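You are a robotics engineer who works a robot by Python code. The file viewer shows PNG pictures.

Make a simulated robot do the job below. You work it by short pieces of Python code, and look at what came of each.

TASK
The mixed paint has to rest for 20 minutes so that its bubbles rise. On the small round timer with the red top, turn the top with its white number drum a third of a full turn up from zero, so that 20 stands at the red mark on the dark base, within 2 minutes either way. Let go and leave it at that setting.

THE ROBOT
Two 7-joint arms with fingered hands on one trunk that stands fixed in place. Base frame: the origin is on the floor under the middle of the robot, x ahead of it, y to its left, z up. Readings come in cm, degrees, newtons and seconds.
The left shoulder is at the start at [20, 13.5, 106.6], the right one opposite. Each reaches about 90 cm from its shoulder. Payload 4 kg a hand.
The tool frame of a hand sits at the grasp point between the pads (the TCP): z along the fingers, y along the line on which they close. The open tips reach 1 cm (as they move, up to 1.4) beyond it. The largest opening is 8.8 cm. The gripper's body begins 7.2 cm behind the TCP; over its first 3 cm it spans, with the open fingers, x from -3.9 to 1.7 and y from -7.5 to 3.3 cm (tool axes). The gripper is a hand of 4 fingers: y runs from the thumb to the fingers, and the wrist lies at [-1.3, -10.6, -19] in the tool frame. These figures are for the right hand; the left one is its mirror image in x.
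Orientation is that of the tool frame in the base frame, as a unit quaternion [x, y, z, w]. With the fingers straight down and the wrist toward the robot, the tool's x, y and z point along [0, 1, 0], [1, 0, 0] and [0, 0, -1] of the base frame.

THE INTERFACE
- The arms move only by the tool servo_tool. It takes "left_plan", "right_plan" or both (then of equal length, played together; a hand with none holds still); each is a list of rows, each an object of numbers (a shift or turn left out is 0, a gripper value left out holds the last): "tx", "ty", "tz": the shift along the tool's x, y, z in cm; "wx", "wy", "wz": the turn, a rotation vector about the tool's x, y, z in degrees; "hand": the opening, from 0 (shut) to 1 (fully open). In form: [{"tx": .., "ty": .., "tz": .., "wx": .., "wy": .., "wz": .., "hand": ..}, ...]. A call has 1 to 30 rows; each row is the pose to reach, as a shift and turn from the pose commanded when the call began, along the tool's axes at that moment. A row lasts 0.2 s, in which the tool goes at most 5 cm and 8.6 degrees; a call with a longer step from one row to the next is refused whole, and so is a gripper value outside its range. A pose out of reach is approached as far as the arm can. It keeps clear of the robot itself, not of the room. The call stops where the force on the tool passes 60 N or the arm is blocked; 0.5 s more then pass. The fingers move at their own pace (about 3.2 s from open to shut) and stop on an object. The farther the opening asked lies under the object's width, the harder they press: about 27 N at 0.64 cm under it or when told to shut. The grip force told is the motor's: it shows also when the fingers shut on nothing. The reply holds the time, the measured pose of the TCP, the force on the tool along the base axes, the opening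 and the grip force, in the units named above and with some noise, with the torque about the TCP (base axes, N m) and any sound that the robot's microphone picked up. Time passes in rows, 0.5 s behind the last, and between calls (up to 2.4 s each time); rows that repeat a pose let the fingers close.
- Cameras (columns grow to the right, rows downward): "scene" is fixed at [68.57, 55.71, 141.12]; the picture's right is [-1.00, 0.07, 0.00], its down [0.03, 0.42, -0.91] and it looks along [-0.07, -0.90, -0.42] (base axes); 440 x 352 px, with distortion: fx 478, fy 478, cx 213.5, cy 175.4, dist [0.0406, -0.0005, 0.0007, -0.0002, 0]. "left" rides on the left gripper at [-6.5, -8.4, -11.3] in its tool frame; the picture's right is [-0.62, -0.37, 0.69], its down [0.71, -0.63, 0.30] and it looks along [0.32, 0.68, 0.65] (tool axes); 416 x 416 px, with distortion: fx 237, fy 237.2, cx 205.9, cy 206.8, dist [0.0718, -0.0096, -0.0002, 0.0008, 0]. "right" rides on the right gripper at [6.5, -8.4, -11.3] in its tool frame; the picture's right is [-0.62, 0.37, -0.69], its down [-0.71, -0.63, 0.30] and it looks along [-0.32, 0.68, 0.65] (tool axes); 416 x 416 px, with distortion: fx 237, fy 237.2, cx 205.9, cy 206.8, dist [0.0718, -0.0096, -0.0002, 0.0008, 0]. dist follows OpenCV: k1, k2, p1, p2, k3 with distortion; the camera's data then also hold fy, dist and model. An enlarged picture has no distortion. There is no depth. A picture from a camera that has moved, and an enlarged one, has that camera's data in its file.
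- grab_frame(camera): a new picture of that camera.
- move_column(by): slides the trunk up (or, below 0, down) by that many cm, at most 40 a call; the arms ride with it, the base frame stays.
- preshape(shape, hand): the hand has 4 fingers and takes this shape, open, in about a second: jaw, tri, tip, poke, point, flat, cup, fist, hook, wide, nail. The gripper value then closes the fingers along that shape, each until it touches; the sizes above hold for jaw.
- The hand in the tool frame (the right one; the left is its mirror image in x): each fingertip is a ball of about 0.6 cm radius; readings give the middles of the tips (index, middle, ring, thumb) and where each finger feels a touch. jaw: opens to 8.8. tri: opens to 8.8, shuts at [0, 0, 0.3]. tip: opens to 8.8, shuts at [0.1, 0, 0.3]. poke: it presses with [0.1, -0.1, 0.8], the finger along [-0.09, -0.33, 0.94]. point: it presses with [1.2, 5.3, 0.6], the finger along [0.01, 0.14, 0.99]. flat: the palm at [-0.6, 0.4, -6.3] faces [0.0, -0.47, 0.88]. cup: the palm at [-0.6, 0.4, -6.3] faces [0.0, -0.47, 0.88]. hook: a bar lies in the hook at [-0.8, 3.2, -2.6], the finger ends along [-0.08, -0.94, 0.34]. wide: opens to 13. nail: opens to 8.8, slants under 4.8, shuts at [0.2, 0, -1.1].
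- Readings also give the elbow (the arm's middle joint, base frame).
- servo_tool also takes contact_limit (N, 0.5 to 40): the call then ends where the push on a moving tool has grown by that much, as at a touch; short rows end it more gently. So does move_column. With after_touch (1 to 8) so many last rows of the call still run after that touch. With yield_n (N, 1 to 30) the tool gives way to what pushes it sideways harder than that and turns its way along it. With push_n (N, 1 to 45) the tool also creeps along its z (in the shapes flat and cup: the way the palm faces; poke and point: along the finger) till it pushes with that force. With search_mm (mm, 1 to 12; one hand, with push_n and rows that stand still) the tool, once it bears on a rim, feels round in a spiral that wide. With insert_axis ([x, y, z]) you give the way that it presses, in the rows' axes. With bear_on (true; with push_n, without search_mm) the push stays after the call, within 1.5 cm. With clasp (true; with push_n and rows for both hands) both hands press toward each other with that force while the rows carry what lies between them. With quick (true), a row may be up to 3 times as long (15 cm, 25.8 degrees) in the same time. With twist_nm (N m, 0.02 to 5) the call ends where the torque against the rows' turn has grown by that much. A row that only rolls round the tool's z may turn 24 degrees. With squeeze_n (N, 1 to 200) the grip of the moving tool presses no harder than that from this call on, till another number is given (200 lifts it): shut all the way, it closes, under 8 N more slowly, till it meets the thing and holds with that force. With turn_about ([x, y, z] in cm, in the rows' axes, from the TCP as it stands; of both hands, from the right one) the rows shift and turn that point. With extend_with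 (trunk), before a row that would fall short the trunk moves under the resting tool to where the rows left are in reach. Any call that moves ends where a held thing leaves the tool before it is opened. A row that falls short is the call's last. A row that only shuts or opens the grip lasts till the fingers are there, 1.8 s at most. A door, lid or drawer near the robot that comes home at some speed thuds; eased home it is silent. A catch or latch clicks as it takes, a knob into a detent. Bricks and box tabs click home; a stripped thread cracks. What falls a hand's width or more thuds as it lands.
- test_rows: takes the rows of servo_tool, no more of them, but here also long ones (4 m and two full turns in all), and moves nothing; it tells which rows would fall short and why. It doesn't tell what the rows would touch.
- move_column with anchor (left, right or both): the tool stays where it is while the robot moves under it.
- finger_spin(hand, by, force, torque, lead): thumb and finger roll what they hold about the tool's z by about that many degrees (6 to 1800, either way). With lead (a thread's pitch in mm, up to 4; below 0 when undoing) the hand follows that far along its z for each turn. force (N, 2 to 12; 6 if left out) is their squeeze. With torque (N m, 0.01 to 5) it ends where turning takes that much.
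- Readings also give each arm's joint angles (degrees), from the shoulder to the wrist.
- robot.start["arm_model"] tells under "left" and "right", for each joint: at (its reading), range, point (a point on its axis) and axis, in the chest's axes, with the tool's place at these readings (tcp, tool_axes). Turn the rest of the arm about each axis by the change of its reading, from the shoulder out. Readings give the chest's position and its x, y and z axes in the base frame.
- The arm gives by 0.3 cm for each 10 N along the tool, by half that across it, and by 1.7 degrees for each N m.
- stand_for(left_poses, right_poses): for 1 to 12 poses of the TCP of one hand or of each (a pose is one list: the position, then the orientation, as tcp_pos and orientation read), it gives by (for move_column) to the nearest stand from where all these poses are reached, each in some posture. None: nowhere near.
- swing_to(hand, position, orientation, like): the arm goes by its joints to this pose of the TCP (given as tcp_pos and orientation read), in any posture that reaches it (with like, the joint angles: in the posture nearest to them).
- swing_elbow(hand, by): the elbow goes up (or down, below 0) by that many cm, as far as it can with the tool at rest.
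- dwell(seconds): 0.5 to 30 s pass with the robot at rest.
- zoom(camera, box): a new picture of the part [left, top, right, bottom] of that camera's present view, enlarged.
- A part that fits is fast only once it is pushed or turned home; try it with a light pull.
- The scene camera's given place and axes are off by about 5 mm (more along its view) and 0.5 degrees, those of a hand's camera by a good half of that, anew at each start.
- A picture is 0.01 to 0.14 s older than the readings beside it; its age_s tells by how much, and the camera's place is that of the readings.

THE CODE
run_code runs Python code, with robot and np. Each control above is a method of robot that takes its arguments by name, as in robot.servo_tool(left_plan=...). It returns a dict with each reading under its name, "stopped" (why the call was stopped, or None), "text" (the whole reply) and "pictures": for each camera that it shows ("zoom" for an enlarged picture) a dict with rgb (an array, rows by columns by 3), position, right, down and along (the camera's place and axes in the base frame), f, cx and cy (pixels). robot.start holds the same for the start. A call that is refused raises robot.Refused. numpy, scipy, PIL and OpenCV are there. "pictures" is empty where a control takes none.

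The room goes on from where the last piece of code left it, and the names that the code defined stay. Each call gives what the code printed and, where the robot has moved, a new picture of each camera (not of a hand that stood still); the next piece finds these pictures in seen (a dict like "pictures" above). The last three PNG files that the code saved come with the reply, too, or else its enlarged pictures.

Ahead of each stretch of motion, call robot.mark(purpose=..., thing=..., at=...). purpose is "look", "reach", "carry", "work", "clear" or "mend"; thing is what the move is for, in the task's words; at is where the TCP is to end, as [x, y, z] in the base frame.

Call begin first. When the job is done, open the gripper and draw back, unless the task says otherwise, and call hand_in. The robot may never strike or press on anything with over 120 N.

Request:
begin()

```text
The code runs in /workdir/runs/start0.
time_s: 0.0
left_tcp_pos: [52.82, 13.74, 111.27]
left_orientation: [0.707, 0.707, -0.001, 0.0]
left_ft_force: [0.0, 0.3, 0.4]
left_moment: [0.0, 0.0, 0.0]
left_grip_width: 8.78
left_grasp_force: 0.0
left_shape: jaw
left_fingertips: [[-0.52, 4.91, 0.18], [0.86, 5.06, 0.3], [2.29, 5.04, -0.01], [-0.04, -5.07, 0.09]]
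left_joint angles: [-1.5, -17.9, -4.4, 136.6, 1.3, 24.3, -4.2]
left_elbow: [12.26, 14.07, 142.13]
right_tcp_pos: [50.38, -28.96, 111.85]
right_orientation: [0.707, 0.707, 0.0, -0.001]
right_ft_force: [-0.3, 0.0, -1.1]
right_moment: [0.01, 0.01, 0.01]
right_grip_width: 8.75
right_grasp_force: 0.0
right_shape: jaw
right_fingertips: [[0.52, 5.02, 0.24], [-0.91, 5.01, 0.29], [-2.3, 5.02, -0.03], [0.02, -5.0, 0.11]]
right_joint angles: [22.2, -12.7, -15.2, 130.7, 32.8, 35.7, -60.4]
right_elbow: [15.36, -12.62, 142.6]
trunk travel left (down, up): [-52.1, 24.9]
chest position: [20.12, -0.07, 106.98]
chest axes: [[1.0, -0.0002, -0.0009], [0.0002, 1.0, 0.0001], [0.0009, -0.0001, 1.0]]
at 0 s; pictures: scene, right, left
```

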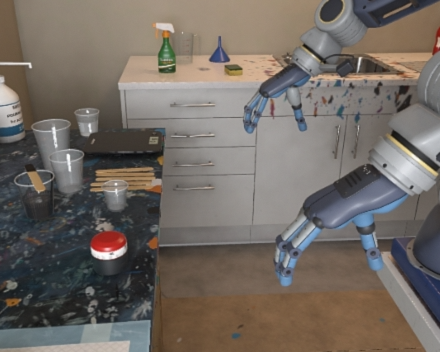

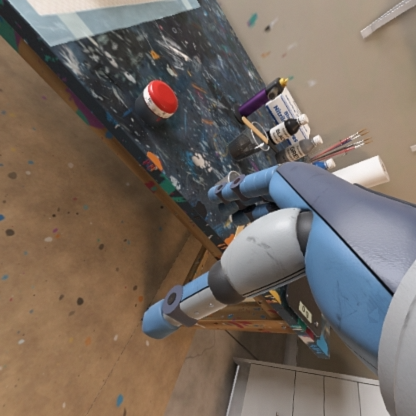

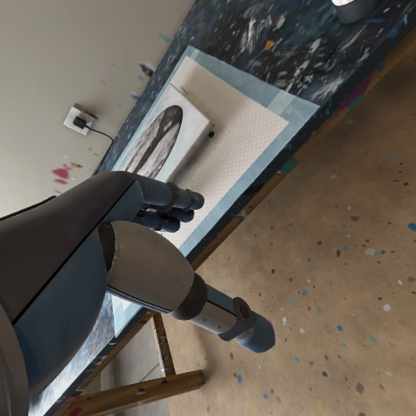

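```python
from PIL import Image
print(robot.start.keys())
for k,p in robot.start['pictures'].items():
    print(k,{a:b for a,b in p.items() if a!='rgb'})
print(robot.start['arm_model'])
z1=robot.zoom(camera='scene',box=[72,216,146,290])
z2=robot.zoom(camera='right',box=[122,68,192,138])
z3=robot.zoom(camera='left',box=[320,0,390,70])
for z in (z1,z2,z3):
    print({a:b for a,b in z['pictures']['zoom'].items() if a!='rgb'}, z['pictures']['zoom']['rgb'].shape)
```

```text
dict_keys(['stopped', 'text', 'time_s', 'left_tcp_pos', 'left_orientation', 'left_ft_force', 'left_moment', 'left_grip_width', 'left_grasp_force', 'left_shape', 'left_fingertips', 'left_joint angles', 'left_elbow', 'right_tcp_pos', 'right_orientation', 'right_ft_force', 'right_moment', 'right_grip_width', 'right_grasp_force', 'right_shape', 'right_fingertips', 'right_joint angles', 'right_elbow', 'trunk travel left (down, up)', 'chest position', 'chest axes', 'pictures', 'arm_model'])
scene {'position': array([ 68.57,  55.71, 141.12]), 'right': array([-0.9973,  0.0738,  0.    ]), 'down': array([ 0.031 ,  0.4192, -0.9074]), 'along': array([-0.0669, -0.9049, -0.4203]), 'f': 478.0, 'cx': 213.5, 'cy': 175.4, 'fy': 478.0, 'dist': array([ 0.0406, -0.0005,  0.0007, -0.0002,  0.    ]), 'model': 'radial', 'age_s': 0.048}
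right {'position': array([ 42.02, -22.38, 123.26]), 'right': array([ 0.3686, -0.6208,  0.692 ]), 'down': array([-0.6315, -0.7134, -0.3037]), 'along': array([ 0.6822, -0.325 , -0.6549]), 'f': 237.0, 'cx': 205.9, 'cy': 206.8, 'fy': 237.2, 'dist': array([ 0.0718, -0.0096, -0.0002,  0.0008,  0.    ]), 'model': 'radial', 'age_s': 0.026}
left {'position': array([ 44.39,   7.34, 122.53]), 'right': array([-0.3695, -0.6205, -0.6917]), 'down': array([-0.63  ,  0.7145, -0.3045]), 'along': array([ 0.6831,  0.3233, -0.6548]), 'f': 237.0, 'cx': 205.9, 'cy': 206.8, 'fy': 237.2, 'dist': array([ 0.0718, -0.0096, -0.0002,  0.0008,  0.    ]), 'model': 'radial', 'age_s': 0.031}
{'left': {'at': [-1.52, -17.92, -4.43, 136.63, 1.31, 24.3, -4.17], 'range': [[-124.0, 124.0], [-84.0, 118.0], [-147.0, 147.0], [2.0, 147.0], [-164.0, 164.0], [-115.0, 115.0], [-172.0, 172.0]], 'point': [[-0.09, 13.51, -15.25], [-0.1, 13.51, -0.25], [-3.43, 13.6, 10.03], [-7.7, 14.0, 35.17], [3.04, 14.46, 33.5], [22.09, 15.11, 23.06], [26.31, 15.11, 17.48]], 'axis': [[-0.0009, 0.0001, 1.0], [0.0265, 0.9996, 0.0], [0.3085, -0.0082, -0.9512], [-0.047, 0.9986, -0.0239], [-0.8767, -0.0298, 0.4802], [-0.0579, 0.9974, -0.0439], [-0.6024, 0.0002, 0.7982]], 'slides': [False, False, False, False, False, False, False], 'tcp': [32.69, 13.84, 4.09], 'tool_axes': [[0.0001, 1.0, -0.0001], [1.0, -0.0001, 0.0007], [0.0007, -0.0001, -1.0]]}, 'right': {'at': [22.2, -12.66, -15.2, 130.66, 32.75, 35.71, -60.44], 'range': [[-124.0, 124.0], [-84.0, 118.0], [-147.0, 147.0], [2.0, 147.0], [-164.0, 164.0], [-115.0, 115.0], [-172.0, 172.0]], 'point': [[-0.09, -13.49, -15.25], [-0.1, -13.49, -0.25], [-2.3, -12.6, 10.29], [-4.59, -12.72, 35.69], [4.05, -19.13, 34.09], [19.68, -30.16, 23.77], [23.89, -30.17, 18.18]], 'axis': [[0.0009, -0.0001, -1.0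], [0.3778, 0.9259, 0.0003], [-0.2039, 0.0829, 0.9755], [0.6013, 0.7969, 0.058], [0.7189, -0.5079, -0.4746], [0.6944, 0.4933, 0.5239], [0.6024, -0.0003, -0.7982]], 'slides': [False, False, False, False, False, False, False], 'tcp': [30.28, -28.91, 4.8], 'tool_axes': [[0.0003, 1.0, -0.0001], [1.0, -0.0003, 0.0008], [0.0008, -0.0001, -1.0]]}}
{'position': array([ 68.57,  55.71, 141.12]), 'right': array([-0.9973,  0.0738,  0.    ]), 'down': array([ 0.031 ,  0.4192, -0.9074]), 'along': array([-0.0669, -0.9049, -0.4203]), 'f': 2272.5, 'cx': 714.7, 'cy': -192.0, 'age_s': 0.048} (351, 440, 3)
{'position': array([ 42.02, -22.38, 123.26]), 'right': array([ 0.3686, -0.6208,  0.692 ]), 'down': array([-0.6315, -0.7134, -0.3037]), 'along': array([ 0.6822, -0.325 , -0.6549]), 'f': 1426.5, 'cx': 498.2, 'cy': 820.0, 'age_s': 0.026} (416, 416, 3)
{'position': array([ 44.39,   7.34, 122.53]), 'right': array([-0.3695, -0.6205, -0.6917]), 'down': array([-0.63  ,  0.7145, -0.3045]), 'along': array([ 0.6831,  0.3233, -0.6548]), 'f': 1481.4, 'cx': -673.7, 'cy': 1223.3, 'age_s': 0.031} (416, 416, 3)
at 0 s; pictures: 002_zoom.png, 003_zoom.png, 004_zoom.png
```

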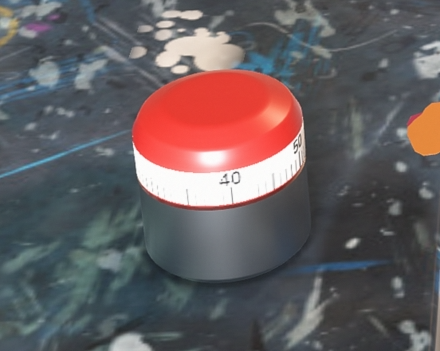

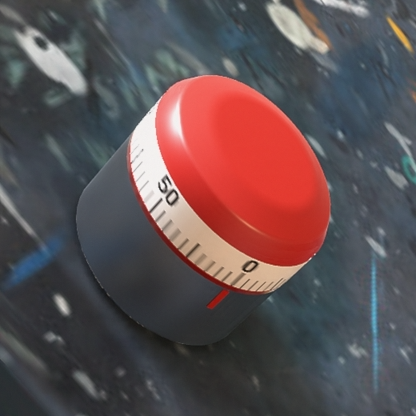

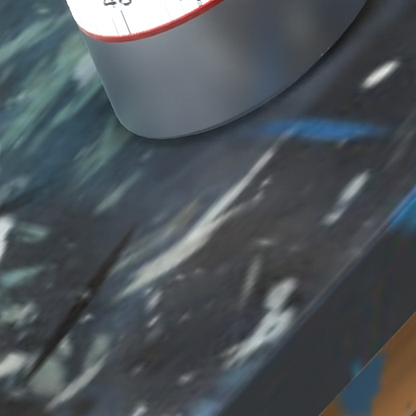

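```python
import cv2
from scipy.optimize import least_squares
from scipy.spatial.transform import Rotation as Rot
Z=[z['pictures']['zoom'] for z in (z1,z2,z3)]
def ray(p,u,v):
    if 'dist' in p:
        K=np.array([[p['f'],0,p['cx']],[0,p.get('fy',p['f']),p['cy']],[0,0,1]])
        x,y=cv2.undistortPoints(np.array([[[u,v]]],float),K,p['dist'])[0,0]
    else:
        x=(u-p['cx'])/p['f'];y=(v-p['cy'])/p['f']
    d=p['right']*x+p['down']*y+p['along'];return d/np.linalg.norm(d)
def proj(p,P):
    P=np.atleast_2d(P)-p['position']
    x=P@p['right'];y=P@p['down'];z=P@p['along']
    x=x/z;y=y/z
    if 'dist' in p:
        k1,k2,p1,p2,k3=p['dist'];r2=x*x+y*y
        s=1+k1*r2+k2*r2*r2
        x,y=x*s+2*p1*x*y+p2*(r2+2*x*x),y*s+p1*(r2+2*y*y)+2*p2*x*y
    return np.c_[x*p['f']+p['cx'],y*p.get('fy',p['f'])+p['cy']]
def tri(obs):
    A=np.zeros((3,3));b=np.zeros(3)
    for p,u,v in obs:
        d=ray(p,u,v);M=np.eye(3)-np.outer(d,d);A+=M;b+=M@p['position']
    X=np.linalg.solve(A,b)
    return X,[np.linalg.norm(np.cross(X-p['position'],ray(p,u,v))) for p,u,v in obs]
print(tri([(Z[0],215,103),(Z[1],259,156)]))
print(tri([(Z[0],233,204),(Z[2],130,35)]))
for i,z in enumerate(Z):
    Image.fromarray(z['rgb']).resize((z['rgb'].shape[1]*2,z['rgb'].shape[0]*2),Image.BICUBIC).save(f'z{i}.png')
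```

```text
(array([ 81.82636946, -17.50242282,  95.75183193]), [np.float64(0.0878611211784694), np.float64(0.08786112117848931)])
(array([ 80.97989716, -14.36312865,  93.36271177]), [np.float64(0.06014685582488658), np.float64(0.06014685582489078)])
at 0 s; pictures: z0.png, z1.png, z2.png
```

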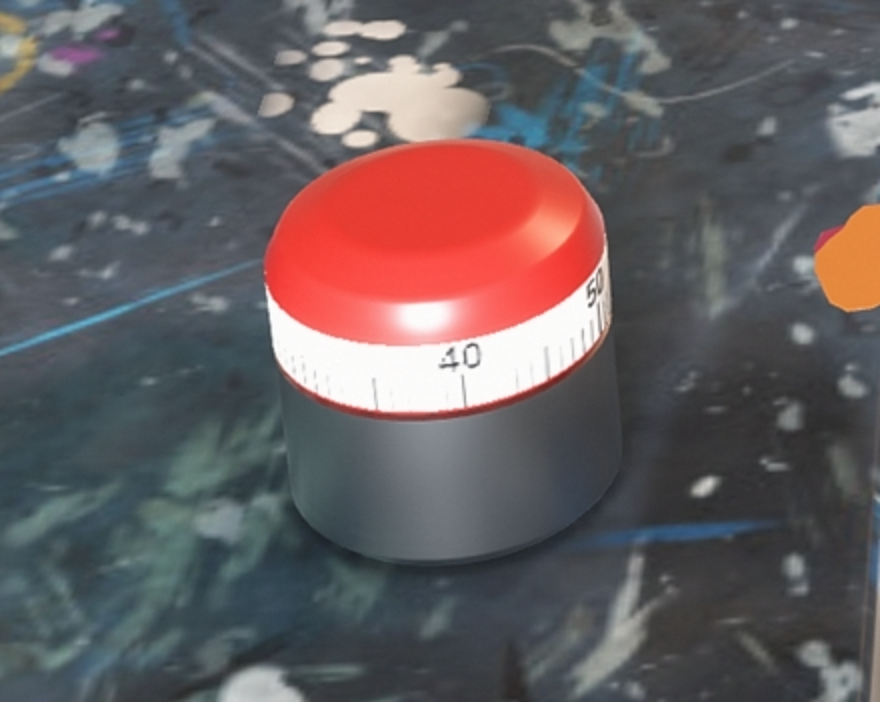

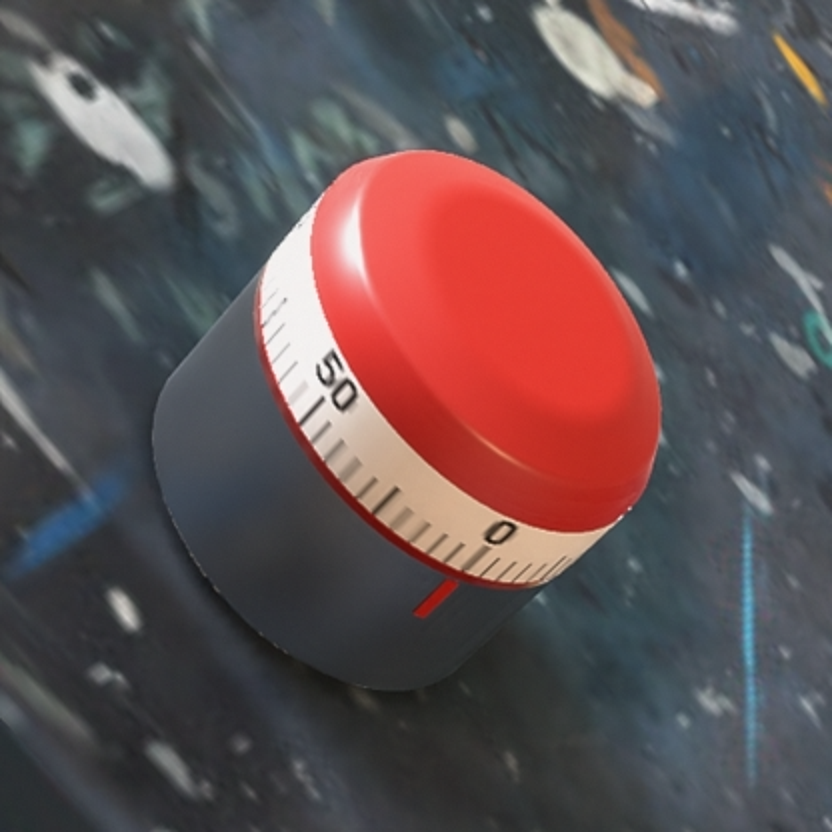

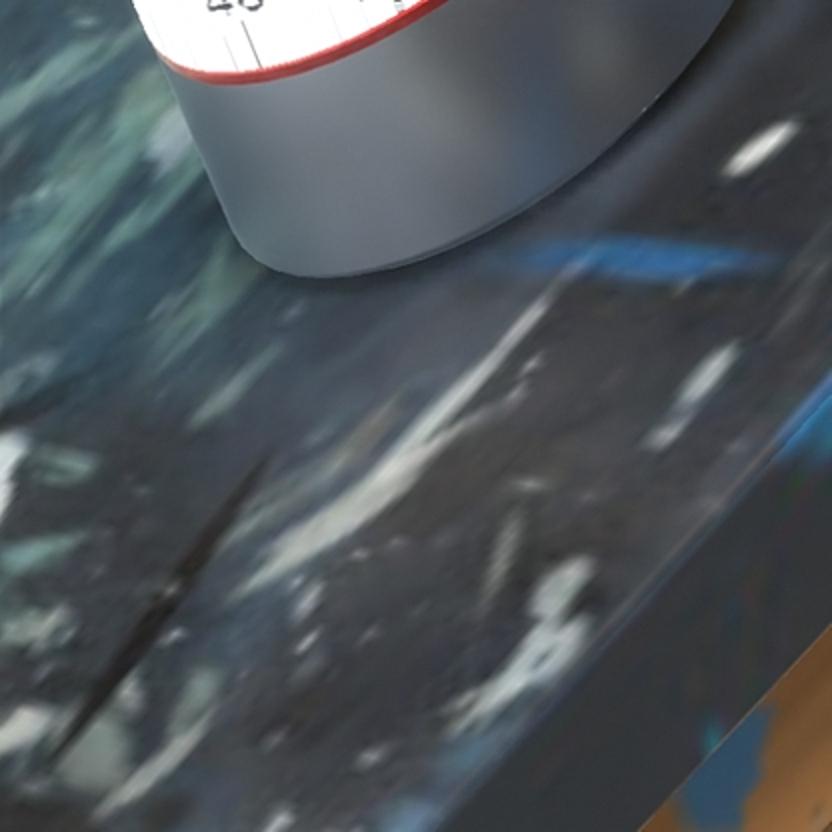

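```python
ring={0:[(282,372),(305,393),(345,410),(400,417),(465,412),(520,397),(570,373),(600,345)],
      1:[(258,300),(262,350),(290,420),(335,483),(390,535),(440,567),(490,585),(525,587)],
      2:[(170,65),(200,77),(240,79),(300,67),(370,39),(430,5)]}
dtop={0:[(268,290),(300,322),(350,341),(410,346),(470,339),(530,319),(580,285),(600,257)],
      1:[(312,235),(316,290),(340,355),(380,420),(430,472),(490,512),(550,531),(600,527)]}
bot={0:[(300,513),(340,544),(400,562),(450,564),(520,551),(580,518),(615,480)],
     1:[(153,440),(165,500),(200,567),(260,635),(320,674),(390,690),(430,682)],
     2:[(250,255),(290,275),(350,275),(450,248),(550,196),(650,110),(720,20)]}
th=np.radians(np.arange(0,360,0.25))
def circ(c,r,z): return np.c_[c[0]+r*np.cos(th),c[1]+r*np.sin(th),np.full_like(th,z)]
def res(x):
    out=[]
    for D,r,z in ((ring,x[2],x[3]),(dtop,x[4],x[5]),(bot,x[6],x[7])):
        for i,pts in D.items():
            q=proj(Z[i],circ(x[:2],r,z))+x[8+2*i:10+2*i]
            for u,v in pts:
                pp=np.array([(u+.5)/2-.5,(v+.5)/2-.5])
                d=np.linalg.norm(q-pp,axis=1);j=d.argmin()
                t=q[(j+1)%len(q)]-q[j-1];t/=np.linalg.norm(t)
                out.append((pp-q[j])@np.array([t[1],-t[0]]))
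    out+=list(x[8:10]/25)+list(x[10:]/10)
    return np.array(out)
s=least_squares(res,[81.8,-17.5,3.2,93.3,3.2,94.5,3.2,90]+[0]*6)
print(s.x.round(2),np.std(s.fun))
def hitcyl(p,u,v,c,r):
    d=ray(p,u,v);o=p['position'][:2]-np.array(c[:2])
    a=d[:2]@d[:2];b=2*o@d[:2];cc=o@o-r*r
    t=(-b-np.sqrt(b*b-4*a*cc))/2/a
    P=p['position']+t*d
    return P.round(2),np.degrees(np.arctan2(P[1]-c[1],P[0]-c[0])).round(1)
x=s.x
for n,i,u,v in (('mark',1,437,598),('0',1,478,560),('50',1,313,412),('40',0,464,393),('40',2,253,45)):
    print(n,hitcyl(Z[i],u/2-x[8+2*i],v/2-x[9+2*i],x[:2],x[2]))
print(tri([(Z[0],353,243),(Z[1],62,304),(Z[2],381,74)]))
Image.fromarray(robot.start['pictures']['scene']['rgb']).resize((1320,1056),Image.BICUBIC).save('s.png')
Image.fromarray(robot.start['pictures']['right']['rgb']).resize((1248,1248),Image.BICUBIC).save('r.png')
```

```text
[ 82.27 -17.77   3.16  92.82   3.11  94.3    3.09  89.48  12.19  -4.52
   0.24 -11.64  -2.88  -2.19] 0.6295019240126004
mark (array([ 80.07, -20.03,  92.19]), np.float64(-134.3))
0 (array([ 80.08, -20.04,  93.31]), np.float64(-134.0))
50 (array([ 79.21, -16.98,  93.33]), np.float64(165.5))
40 (array([ 81.49, -14.7 ,  93.22]), np.float64(104.4))
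40 (array([ 81.42, -14.72,  93.3 ]), np.float64(105.6))
(array([ 77.15351289, -16.89473697,  89.71186325]), [np.float64(0.16348378379612233), np.float64(0.17739893964714779), np.float64(0.020657380333626286)])
at 0 s; pictures: s.png, r.png
```

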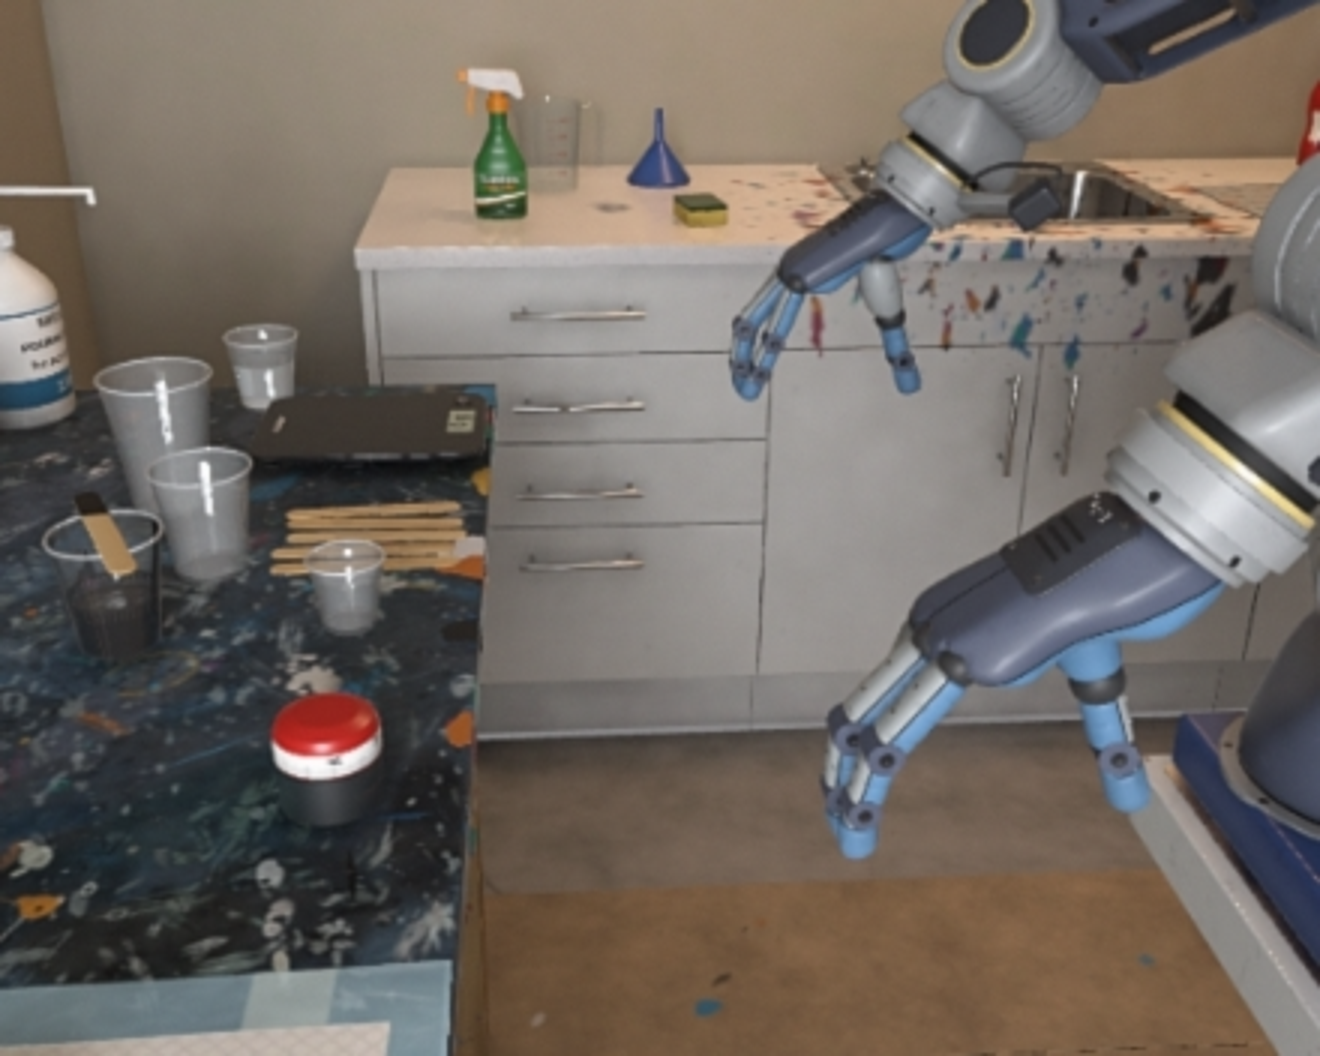

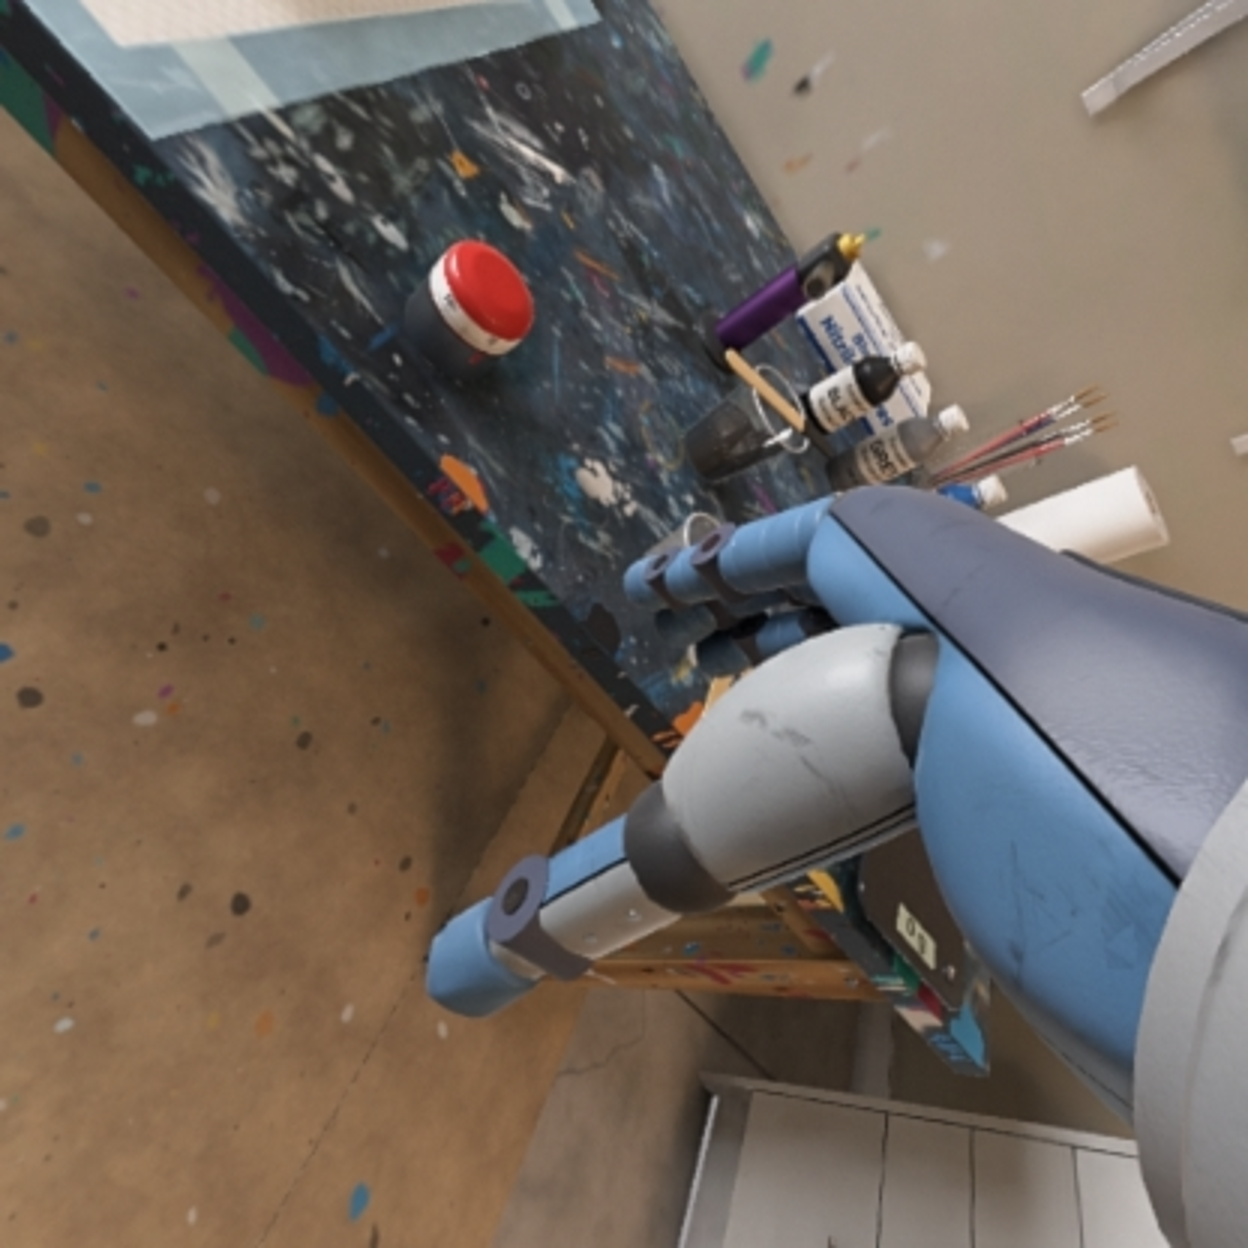

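```python
def Rdown(psi):
    a=np.radians(psi);y=np.array([np.cos(a),np.sin(a),0]);z=np.array([0,0,-1.]);return Rot.from_matrix(np.c_[np.cross(y,z),y,z])
def row(p0,R0,p,R,hand=None):
    t=R0.inv().apply(np.array(p)-np.array(p0));w=(R0.inv()*R).as_rotvec(degrees=True)
    r=dict(zip(('tx','ty','tz','wx','wy','wz'),map(float,np.r_[t,w])))
    if hand is not None:r['hand']=hand
    return r
C=np.array([82.1,-17.7])
st=robot.start
for h,psis in (('left',(20,33,45)),('right',(70,))):
    p0=np.array(st[h+'_tcp_pos']);R0=Rot.from_quat(st[h+'_orientation'])
    for ps in psis:
        rows=[row(p0,R0,[*C,101],Rdown(ps)),row(p0,R0,[*C,94.2],Rdown(ps))]+[row(p0,R0,[*C,94.2],Rdown(ps-d)) for d in (30,60,90,120,135)]
        print(h,ps,robot.test_rows(**{h+'_plan':rows})['text'])
        print(robot.stand_for(**{h+'_poses':[[*C,94.2,*Rdown(ps-d).as_quat()] for d in (0,60,120,135)]})['text'])
S=st['pictures']['scene'];Rr=st['pictures']['right']
def onz(p,u,v,z):
    d=ray(p,u,v);return p['position']+d*(z-p['position'][2])/d[2]
print('small cup',onz(S,117,206,89.5),'paint',onz(S,40,214,89.5),'edge',onz(S,157,260,89.5))
```

```text
left 20 left hand would fall short: row 7 (row 7: the arm is stretched; short by 0.2 cm and 16.0 degrees; no clear posture reaches the last pose from here; it does with the tool turned by [-13.0, -27.0, 0.0] degrees about the base axes; with extend_with the robot looks for a place from which the rows are in reach)
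left fingertips at the last pose, as now bent (base frame): [[79.6, -21.8, 93.8], [80.8, -22.5, 93.7], [82.1, -23.1, 94.0], [84.2, -13.1, 94.0]]
by: None
left 33 left hand would fall short: row 7 (row 7: the arm is stretched; short by 0.1 cm and 3.0 degrees; no clear posture reaches the last pose from here; it does with the tool turned by [16.0, -25.0, 0.0] degrees about the base axes; with extend_with the robot looks for a place from which the rows are in reach)
left fingertips at the last pose, as now bent (base frame): [[80.6, -22.3, 93.8], [81.9, -22.7, 93.7], [83.3, -23.0, 94.0], [83.1, -12.7, 94.0]]
by: None
left 45 every row is in reach
left fingertips at the last pose, as now bent (base frame): [[81.6, -22.5, 93.8], [83.0, -22.6, 93.7], [84.4, -22.6, 94.0], [82.1, -12.6, 94.0]]
by: None
right 70 right hand would fall short: row 7 (row 7: the arm would meet the other arm; short by 0.0 cm and 16.0 degrees; another posture of the arm reaches the last pose; with extend_with the robot looks for a place from which the rows are in reach)
right fingertips at the last pose, as now bent (base frame): [[84.6, -21.9, 94.0], [83.4, -22.6, 93.9], [82.2, -23.2, 94.2], [80.0, -13.2, 94.1]]
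by: 0.0
small cup [ 83.25041326 -40.6769284   89.5       ] paint [ 99.50260921 -38.29412779  89.5       ] edge [ 73.56695991 -18.94459809  89.5       ]
at 0 s; pictures: scene
```

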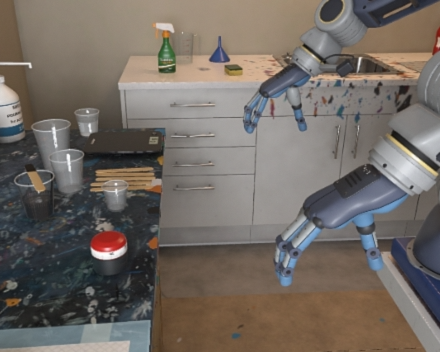

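```python
from scipy.spatial.transform import Slerp
def path(p0,R0,p1,R1,n,hand=None):
    sl=Slerp([0,1],Rot.concatenate([R0,R1]));rows=[]
    for i in range(1,n+1):
        s=(1-np.cos(np.pi*i/n))/2
        rows.append(row(p0,R0,np.array(p0)+(np.array(p1)-np.array(p0))*s,sl(min(s,1)),hand))
    return rows
robot.mark(purpose='reach',thing='red top of the timer',at=[82.1,-17.7,94.2])
r=robot.preshape(shape='tri',hand='left')
print(r['left_fingertips'],r['left_tcp_pos'])
p0=np.array(r['left_tcp_pos']);R0=Rot.from_quat(r['left_orientation'])
p1=np.array([*C,101.0]);R1=Rdown(40)
rows=path(p0,R0,p1,R1,16)
t=robot.test_rows(left_plan=rows)['text'];print(t)
if 'every row' in t:
    r=robot.servo_tool(left_plan=rows);print(r['text'])
```

```text
[[-0.68, 4.86, 0.17], [0.66, 4.99, 0.33], [2.12, -0.66, -4.07], [-0.04, -5.07, 0.09]] [52.82, 13.76, 111.28]
every row is in reach
left fingertips at the last pose, as now bent (base frame): [[86.3, -15.0, 100.6], [85.5, -13.9, 100.5], [80.2, -16.5, 105.0], [78.3, -20.8, 100.7]]
time_s: 4.6
left_tcp_pos: [82.15, -17.75, 100.68]
left_orientation: [0.424, 0.906, 0.001, -0.001]
left_ft_force: [0.0, 0.3, 0.5]
left_moment: [-0.01, 0.02, -0.02]
left_grip_width: 8.63
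left_grasp_force: 0.0
left_shape: tri
left_fingertips: [[-0.68, 4.86, 0.17], [0.66, 4.99, 0.33], [2.06, -0.53, -4.63], [-0.04, -5.07, 0.09]]
left_joint angles: [-25.7, 60.4, 27.3, 42.9, -61.6, 78.9, 90.9]
left_elbow: [48.94, -2.29, 121.44]
right_tcp_pos: [50.39, -28.99, 111.85]
right_orientation: [0.707, 0.707, 0.0, -0.001]
right_ft_force: [0.1, 0.2, 0.4]
right_moment: [-0.01, 0.02, 0.01]
right_grip_width: 8.77
right_grasp_force: 0.1
right_shape: jaw
right_fingertips: [[0.52, 5.02, 0.24], [-0.91, 5.01, 0.29], [-2.3, 5.02, -0.03], [0.02, -5.0, 0.11]]
right_joint angles: [22.2, -12.7, -15.2, 130.6, 32.6, 35.8, -60.3]
right_elbow: [15.51, -12.63, 142.3]
left joints allow a turn about the tool's z of: [130.0, -10.0]
trunk travel left (down, up): [-52.1, 24.9]
chest position: [20.17, -0.1, 106.98]
chest axes: [[1.0, 0.0, -0.0014], [0.0, 1.0, 0.0004], [0.0014, -0.0004, 1.0]]
at 5 s; pictures: scene, left
```

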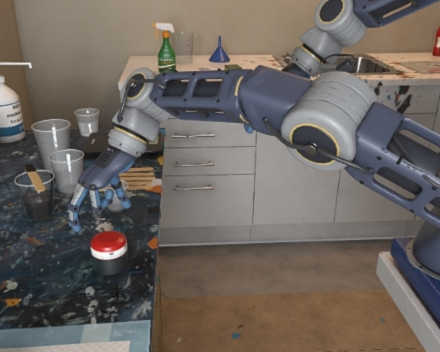

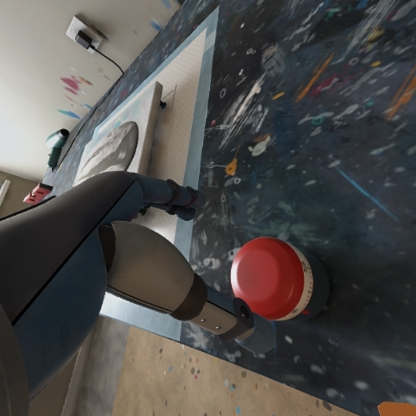

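```python
a=robot.zoom(camera='left',box=[220,218,340,338]);ZL=a['pictures']['zoom']
b=robot.zoom(camera='right',box=[115,40,235,160]);ZR=b['pictures']['zoom']
c=robot.zoom(camera='scene',box=[50,185,170,281]);ZS=c['pictures']['zoom']
print(a.get('left_tcp_pos'),ZL['position'])
for i,z in enumerate((ZL,ZR,ZS)):
    im=cv2.resize(z['rgb'],None,fx=2,fy=2,interpolation=cv2.INTER_CUBIC)
    for rr,zz in ((x[2],x[3]),(x[4],x[5]),(x[6],x[7])):
        for u,v in proj(z,circ(x[:2],rr,zz))[::24]:
            cv2.circle(im,(int(2*u+1),int(2*v+1)),1,(0,255,0),-1)
    for u,v in proj(z,Rot.from_quat(r['left_orientation']).apply(r['left_fingertips'])+r['left_tcp_pos']):
        cv2.circle(im,(int(2*u+1),int(2*v+1)),3,(255,255,0),-1)
    Image.fromarray(im).save(f'z{i}.png')
```

```text
None [ 79.78 -28.04 112.07]
at 5 s; pictures: z0.png, z1.png, z2.png
```

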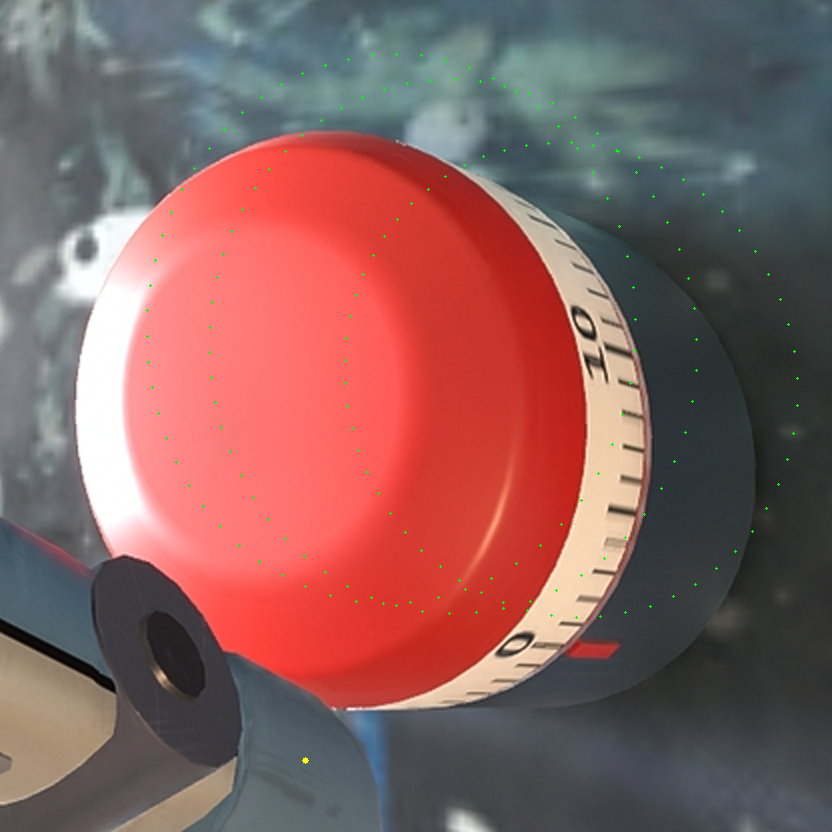

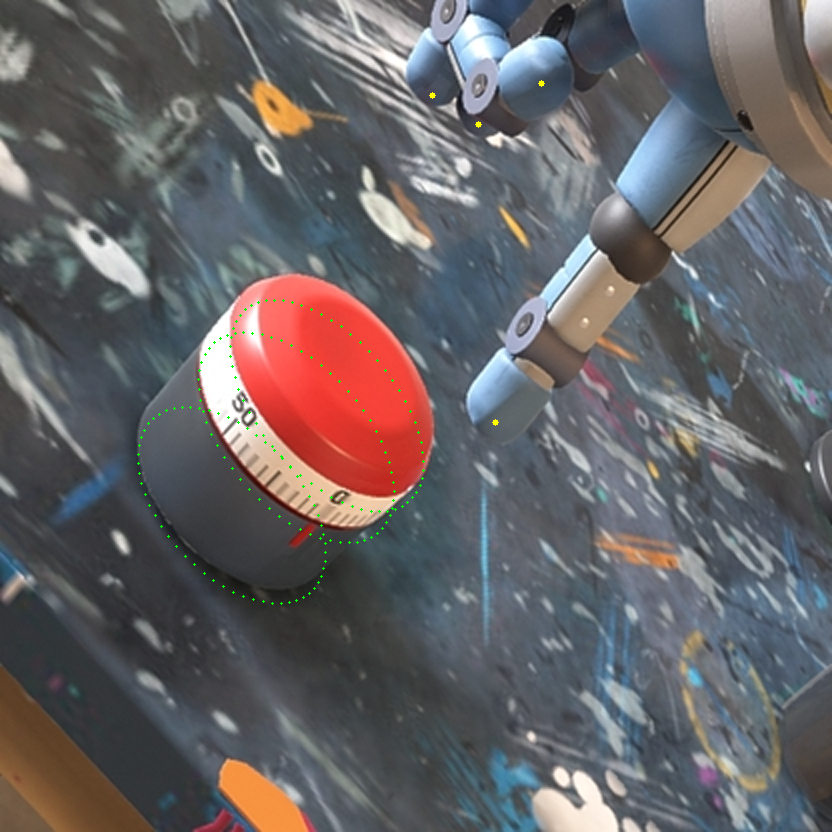

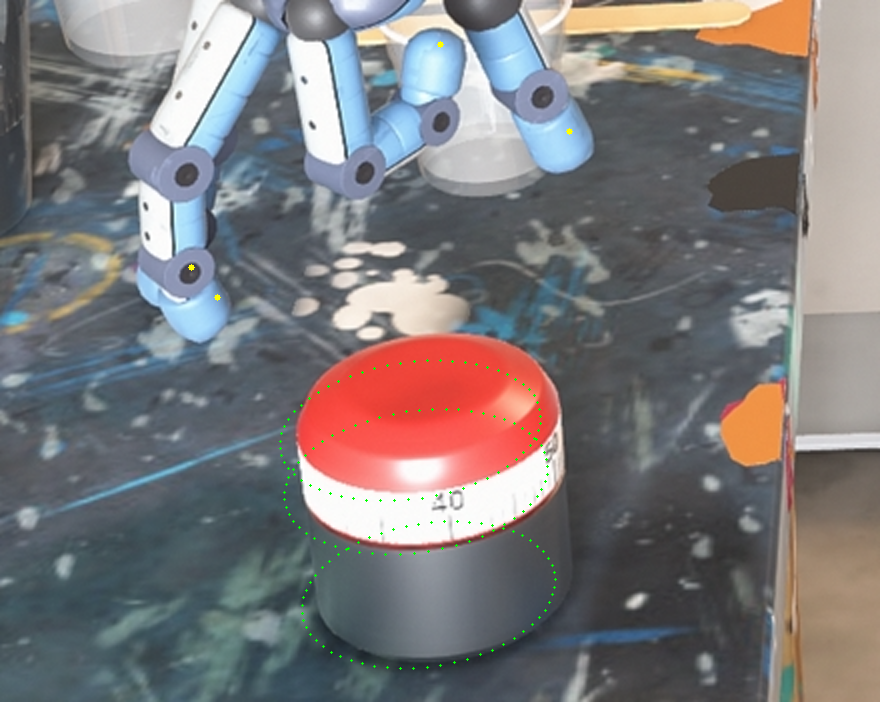

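```python
V=[Z[0],Z[1],Z[2],ZL,ZR,ZS];cam=[0,1,2,2,1,0]
ring[3]=[(600,260),(632,333),(648,410),(648,480),(635,545),(605,610),(570,652),(525,685)]
dtop[3]=[(470,175),(520,222),(560,290),(583,370),(587,440),(578,510),(553,578),(510,638),(460,680),(405,703)]
bot[3]=[(660,262),(705,311),(740,380),(755,460),(748,545),(715,620),(660,675),(600,701)]
ring[4]=[(199,372),(210,425),(240,471),(280,507),(320,525),(350,530)]
dtop[4]=[(231,325),(240,375),(270,425),(310,464),(350,488),(390,496)]
ring[5]=[(312,510),(345,535),(400,547),(460,543),(520,523),(555,497)]
dtop[5]=[(305,458),(345,482),(405,492),(470,485),(525,462)]
Rl=Rot.from_quat(r['left_orientation'])
tcp_now=ZL['position']-Rl.apply([-6.5,-8.4,-11.3]);print(tcp_now)
tips=Rl.apply(r['left_fingertips'])+(tcp_now+np.array(r['left_tcp_pos']))/2
tipobs=[(4,3,499,405),(4,1,435,73),(4,2,541,68),(5,3,562,143),(5,1,202,312),(5,2,435,57)]
def adj(p,e):
    q=dict(p);M=np.c_[p['right'],p['down'],p['along']]
    q['position']=p['position']+M@e[:3];M=M@Rot.from_rotvec(e[3:],degrees=True).as_matrix()
    q['right'],q['down'],q['along']=M.T;return q
sig=np.array([[.4,.4,.7,.4,.4,.4],[.25,.25,.35,.25,.25,.25],[.25,.25,.35,.25,.25,.25]])
th=np.radians(np.arange(0,360,0.25))
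def res2(x):
    E=x[8:26].reshape(3,6);W=[adj(p,E[c]) for p,c in zip(V,cam)];out=[]
    for D,rr,z in ((ring,x[2],x[3]),(dtop,x[4],x[5]),(bot,x[6],x[7])):
        for i,pts in D.items():
            q=proj(W[i],circ(x[:2],rr,z))+x[26+2*i:28+2*i]
            for u,v in pts:
                pp=np.array([(u+.5)/2-.5,(v+.5)/2-.5])
                d=np.linalg.norm(q-pp,axis=1);j=d.argmin()
                t=q[(j+1)%len(q)]-q[j-1];t/=np.linalg.norm(t)
                out.append((pp-q[j])@np.array([t[1],-t[0]]))
    for i,k,u,v in tipobs:
        out+=list((proj(W[i],tips[k])[0]+x[26+2*i:28+2*i]-[u/2,v/2])/2)
    out+=list((E/sig).ravel())+list(x[26:]/2)
    return np.array(out)
s2=least_squares(res2,list(x[:8])+[0]*30,diff_step=None,x_scale=1.0)
X=s2.x;print(X[:8].round(2));print(X[8:26].reshape(3,6).round(2),X[26:].round(1),np.std(s2.fun))
print(np.sqrt(np.diag(np.linalg.inv(s2.jac.T@s2.jac)))[:8].round(2))
E=X[8:26].reshape(3,6)
print(tri([(adj(ZL,E[2]),268/2,405/2),(adj(Z[0],E[0]),215,101),(adj(Z[1],E[1]),262,154)]))
```

```text
[ 82.05445628 -17.63756609 100.79541719]
[ 81.45 -17.8    3.13  93.4    3.1   94.91   3.06  90.13]
[[ 0.01  0.01  0.73  0.2   0.07 -0.04]
 [ 0.04  0.19 -0.29 -0.28 -0.06 -0.08]
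 [ 0.25 -0.17  0.16  0.28  0.3   0.07]] [-0.8 -0.  -0.2 -0.6  0.2  0.5  0.1 -1.8 -0.  -0.4  1.   0.1] 0.7536896647079734
[0.06 0.05 0.02 0.07 0.02 0.06 0.02 0.07]
(array([ 81.4358818 , -17.83073432,  95.93493502]), [np.float64(0.10630982111348462), np.float64(0.07683192042440941), np.float64(0.06704731711148293)])
at 5 s; pictures: none, as the robot has not moved
```

```python
C=np.array([81.45,-17.8])
pn=(tcp_now+np.array(r['left_tcp_pos']))/2
pg=np.array([*C,95.1])
robot.mark(purpose='reach',thing='red top of the timer',at=list(map(float,pg)))
rows=[]
for s_xy,s_z,h in ((.3,.1,1),(.7,.3,.97),(1,.55,.94),(1,.78,.9),(1,.94,.87),(1,1,.84)):
    p=np.r_[pn[:2]+(C-pn[:2])*s_xy,pn[2]+(pg[2]-pn[2])*s_z]
    rows.append(row(pn,R1,p,R1,h))
r=robot.servo_tool(left_plan=rows,contact_limit=5);print(r['stopped'],r['left_tcp_pos'],r['left_fingertips'],r['left_ft_force'])
if not r['stopped']:
    r=robot.servo_tool(left_plan=[{'hand':0.0}],squeeze_n=22);print(r['text'])
def views():
    out=[robot.zoom(camera='right',box=[112,58,202,148]),robot.zoom(camera='scene',box=[60,208,160,288]),robot.grab_frame(camera='left')]
    P=[out[0]['pictures']['zoom'],out[1]['pictures']['zoom'],out[2]['pictures']['left']]
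    for i,z in enumerate(P):
        Image.fromarray(cv2.resize(z['rgb'],None,fx=2,fy=2,interpolation=cv2.INTER_CUBIC)).save(f'z{i}.png')
    return P
P=views()
```

```text
None [81.29, -17.57, 95.21] [[-0.65, 4.36, 0.3], [0.71, 4.23, 0.29], [2.06, -0.53, -4.63], [-0.01, -4.38, 0.19]] [0.1, -0.4, -0.8]
time_s: 9.5
left_tcp_pos: [81.29, -17.57, 95.23]
left_orientation: [0.424, 0.906, 0.0, 0.0]
left_ft_force: [-0.4, 0.5, -0.3]
left_mean force: [-0.37, 0.06, 0.11]
left_moment: [-0.03, 0.04, 0.05]
left_grip_width: 5.08
left_grasp_force: 22.0
left_shape: tri
left_fingertips: [[-0.8, 3.4, 0.31], [0.7, 3.48, 0.27], [2.16, -0.47, -5.02], [0.0, -3.31, 0.14]]
left_touch: [[-0.86, 3.02, 0.29], [0.62, 3.07, 0.26], -, [0.03, -2.98, 0.18]]
left_joint angles: [-25.1, 61.2, 25.2, 51.5, -62.4, 72.6, 98.2]
left_elbow: [49.18, -1.87, 121.1]
right_tcp_pos: [50.4, -28.99, 111.85]
right_orientation: [0.707, 0.707, 0.0, -0.001]
right_ft_force: [-0.4, -0.5, -0.4]
right_mean force: [0.03, 0.12, 0.07]
right_moment: [-0.02, 0.0, -0.01]
right_grip_width: 8.77
right_grasp_force: 0.2
right_shape: jaw
right_fingertips: [[0.52, 5.02, 0.24], [-0.91, 5.01, 0.29], [-2.3, 5.02, -0.03], [0.02, -5.0, 0.11]]
right_joint angles: [22.2, -12.7, -15.2, 130.6, 32.6, 35.8, -60.3]
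right_elbow: [15.51, -12.63, 142.3]
left joints allow a turn about the tool's z of: [140.0, -20.0]
trunk travel left (down, up): [-52.1, 24.9]
chest position: [20.17, -0.1, 106.98]
chest axes: [[1.0, 0.0, -0.0014], [0.0, 1.0, 0.0004], [0.0014, -0.0004, 1.0]]
at 10 s; pictures: scene, left, z0.png, z1.png, z2.png
```

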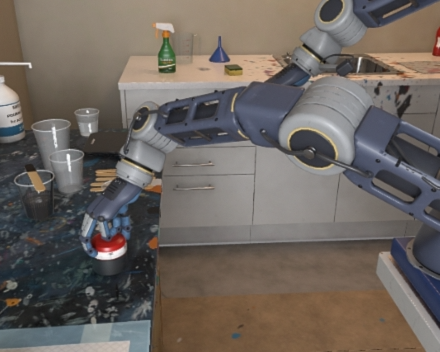

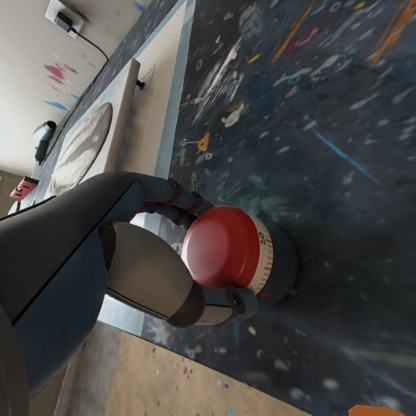

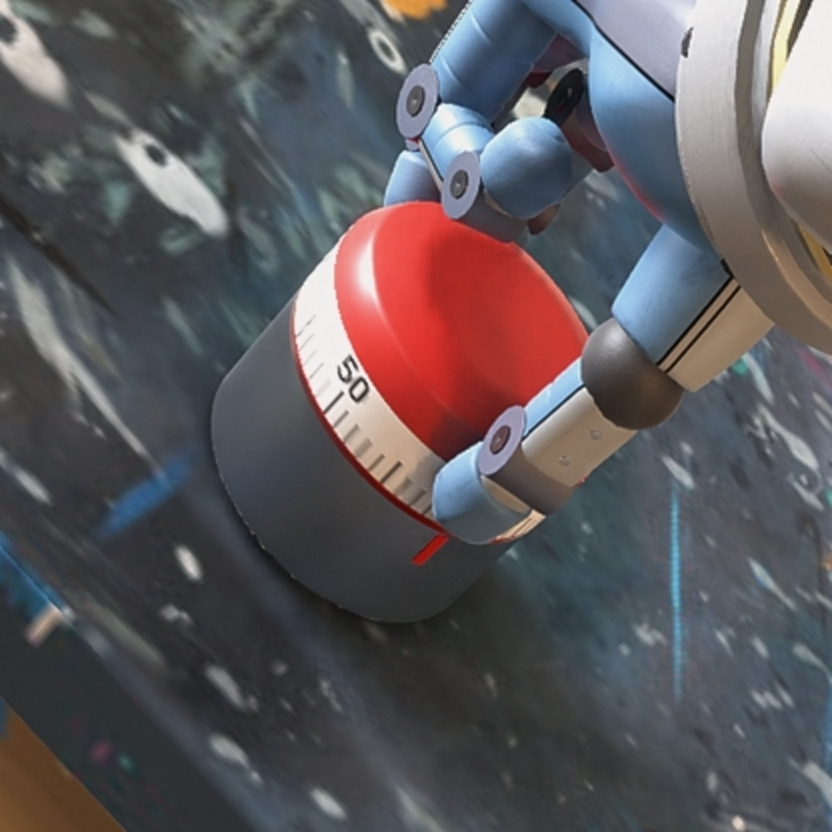

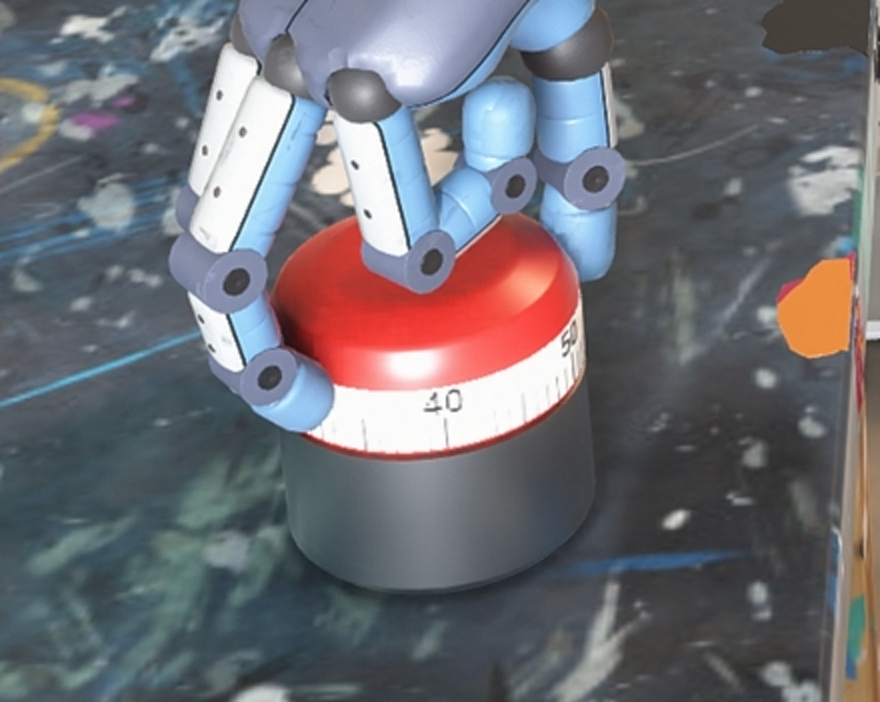

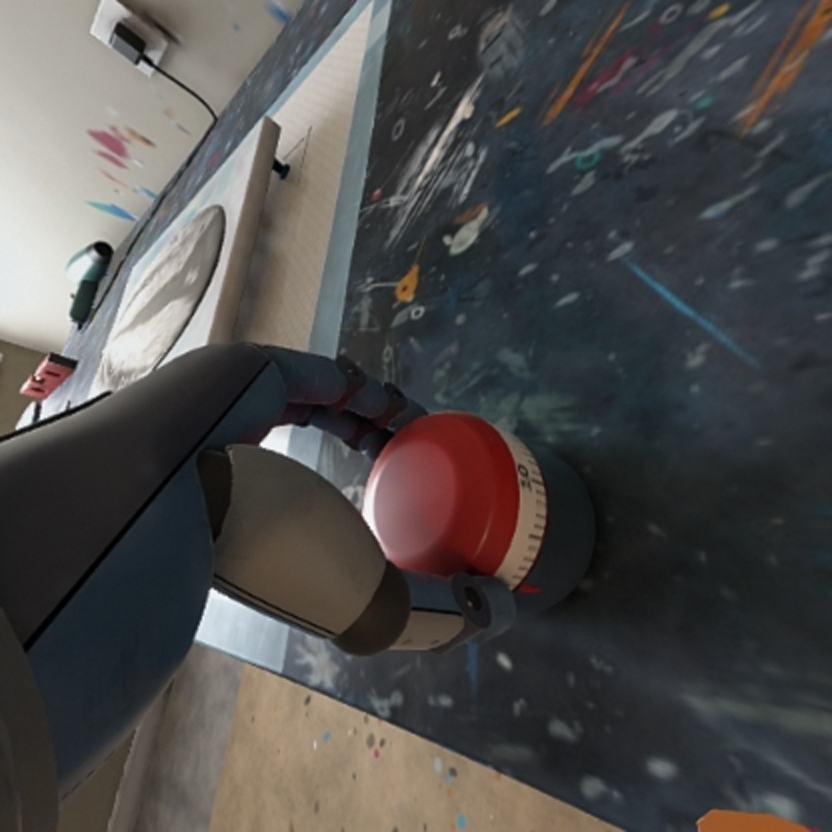

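```python
a=robot.zoom(camera='left',box=[178,195,303,320]);ZL2=a['pictures']['zoom']
W=adj(ZL2,E[2])
im=cv2.resize(ZL2['rgb'],None,fx=2,fy=2,interpolation=cv2.INTER_CUBIC)
for rr,zz in ((X[2],X[3]),(X[4],X[5]),(X[6],X[7])):
    for u,v in proj(W,circ(X[:2],rr,zz))[::24]:
        cv2.circle(im,(int(2*u+1),int(2*v+1)),1,(0,255,0),-1)
Image.fromarray(im).save('z0.png')
print(ZL2['position']-Rot.from_quat(r['left_orientation']).apply([-6.5,-8.4,-11.3]))
```

```text
[ 81.41533058 -17.64757193  95.11      ]
at 10 s; pictures: z0.png
```

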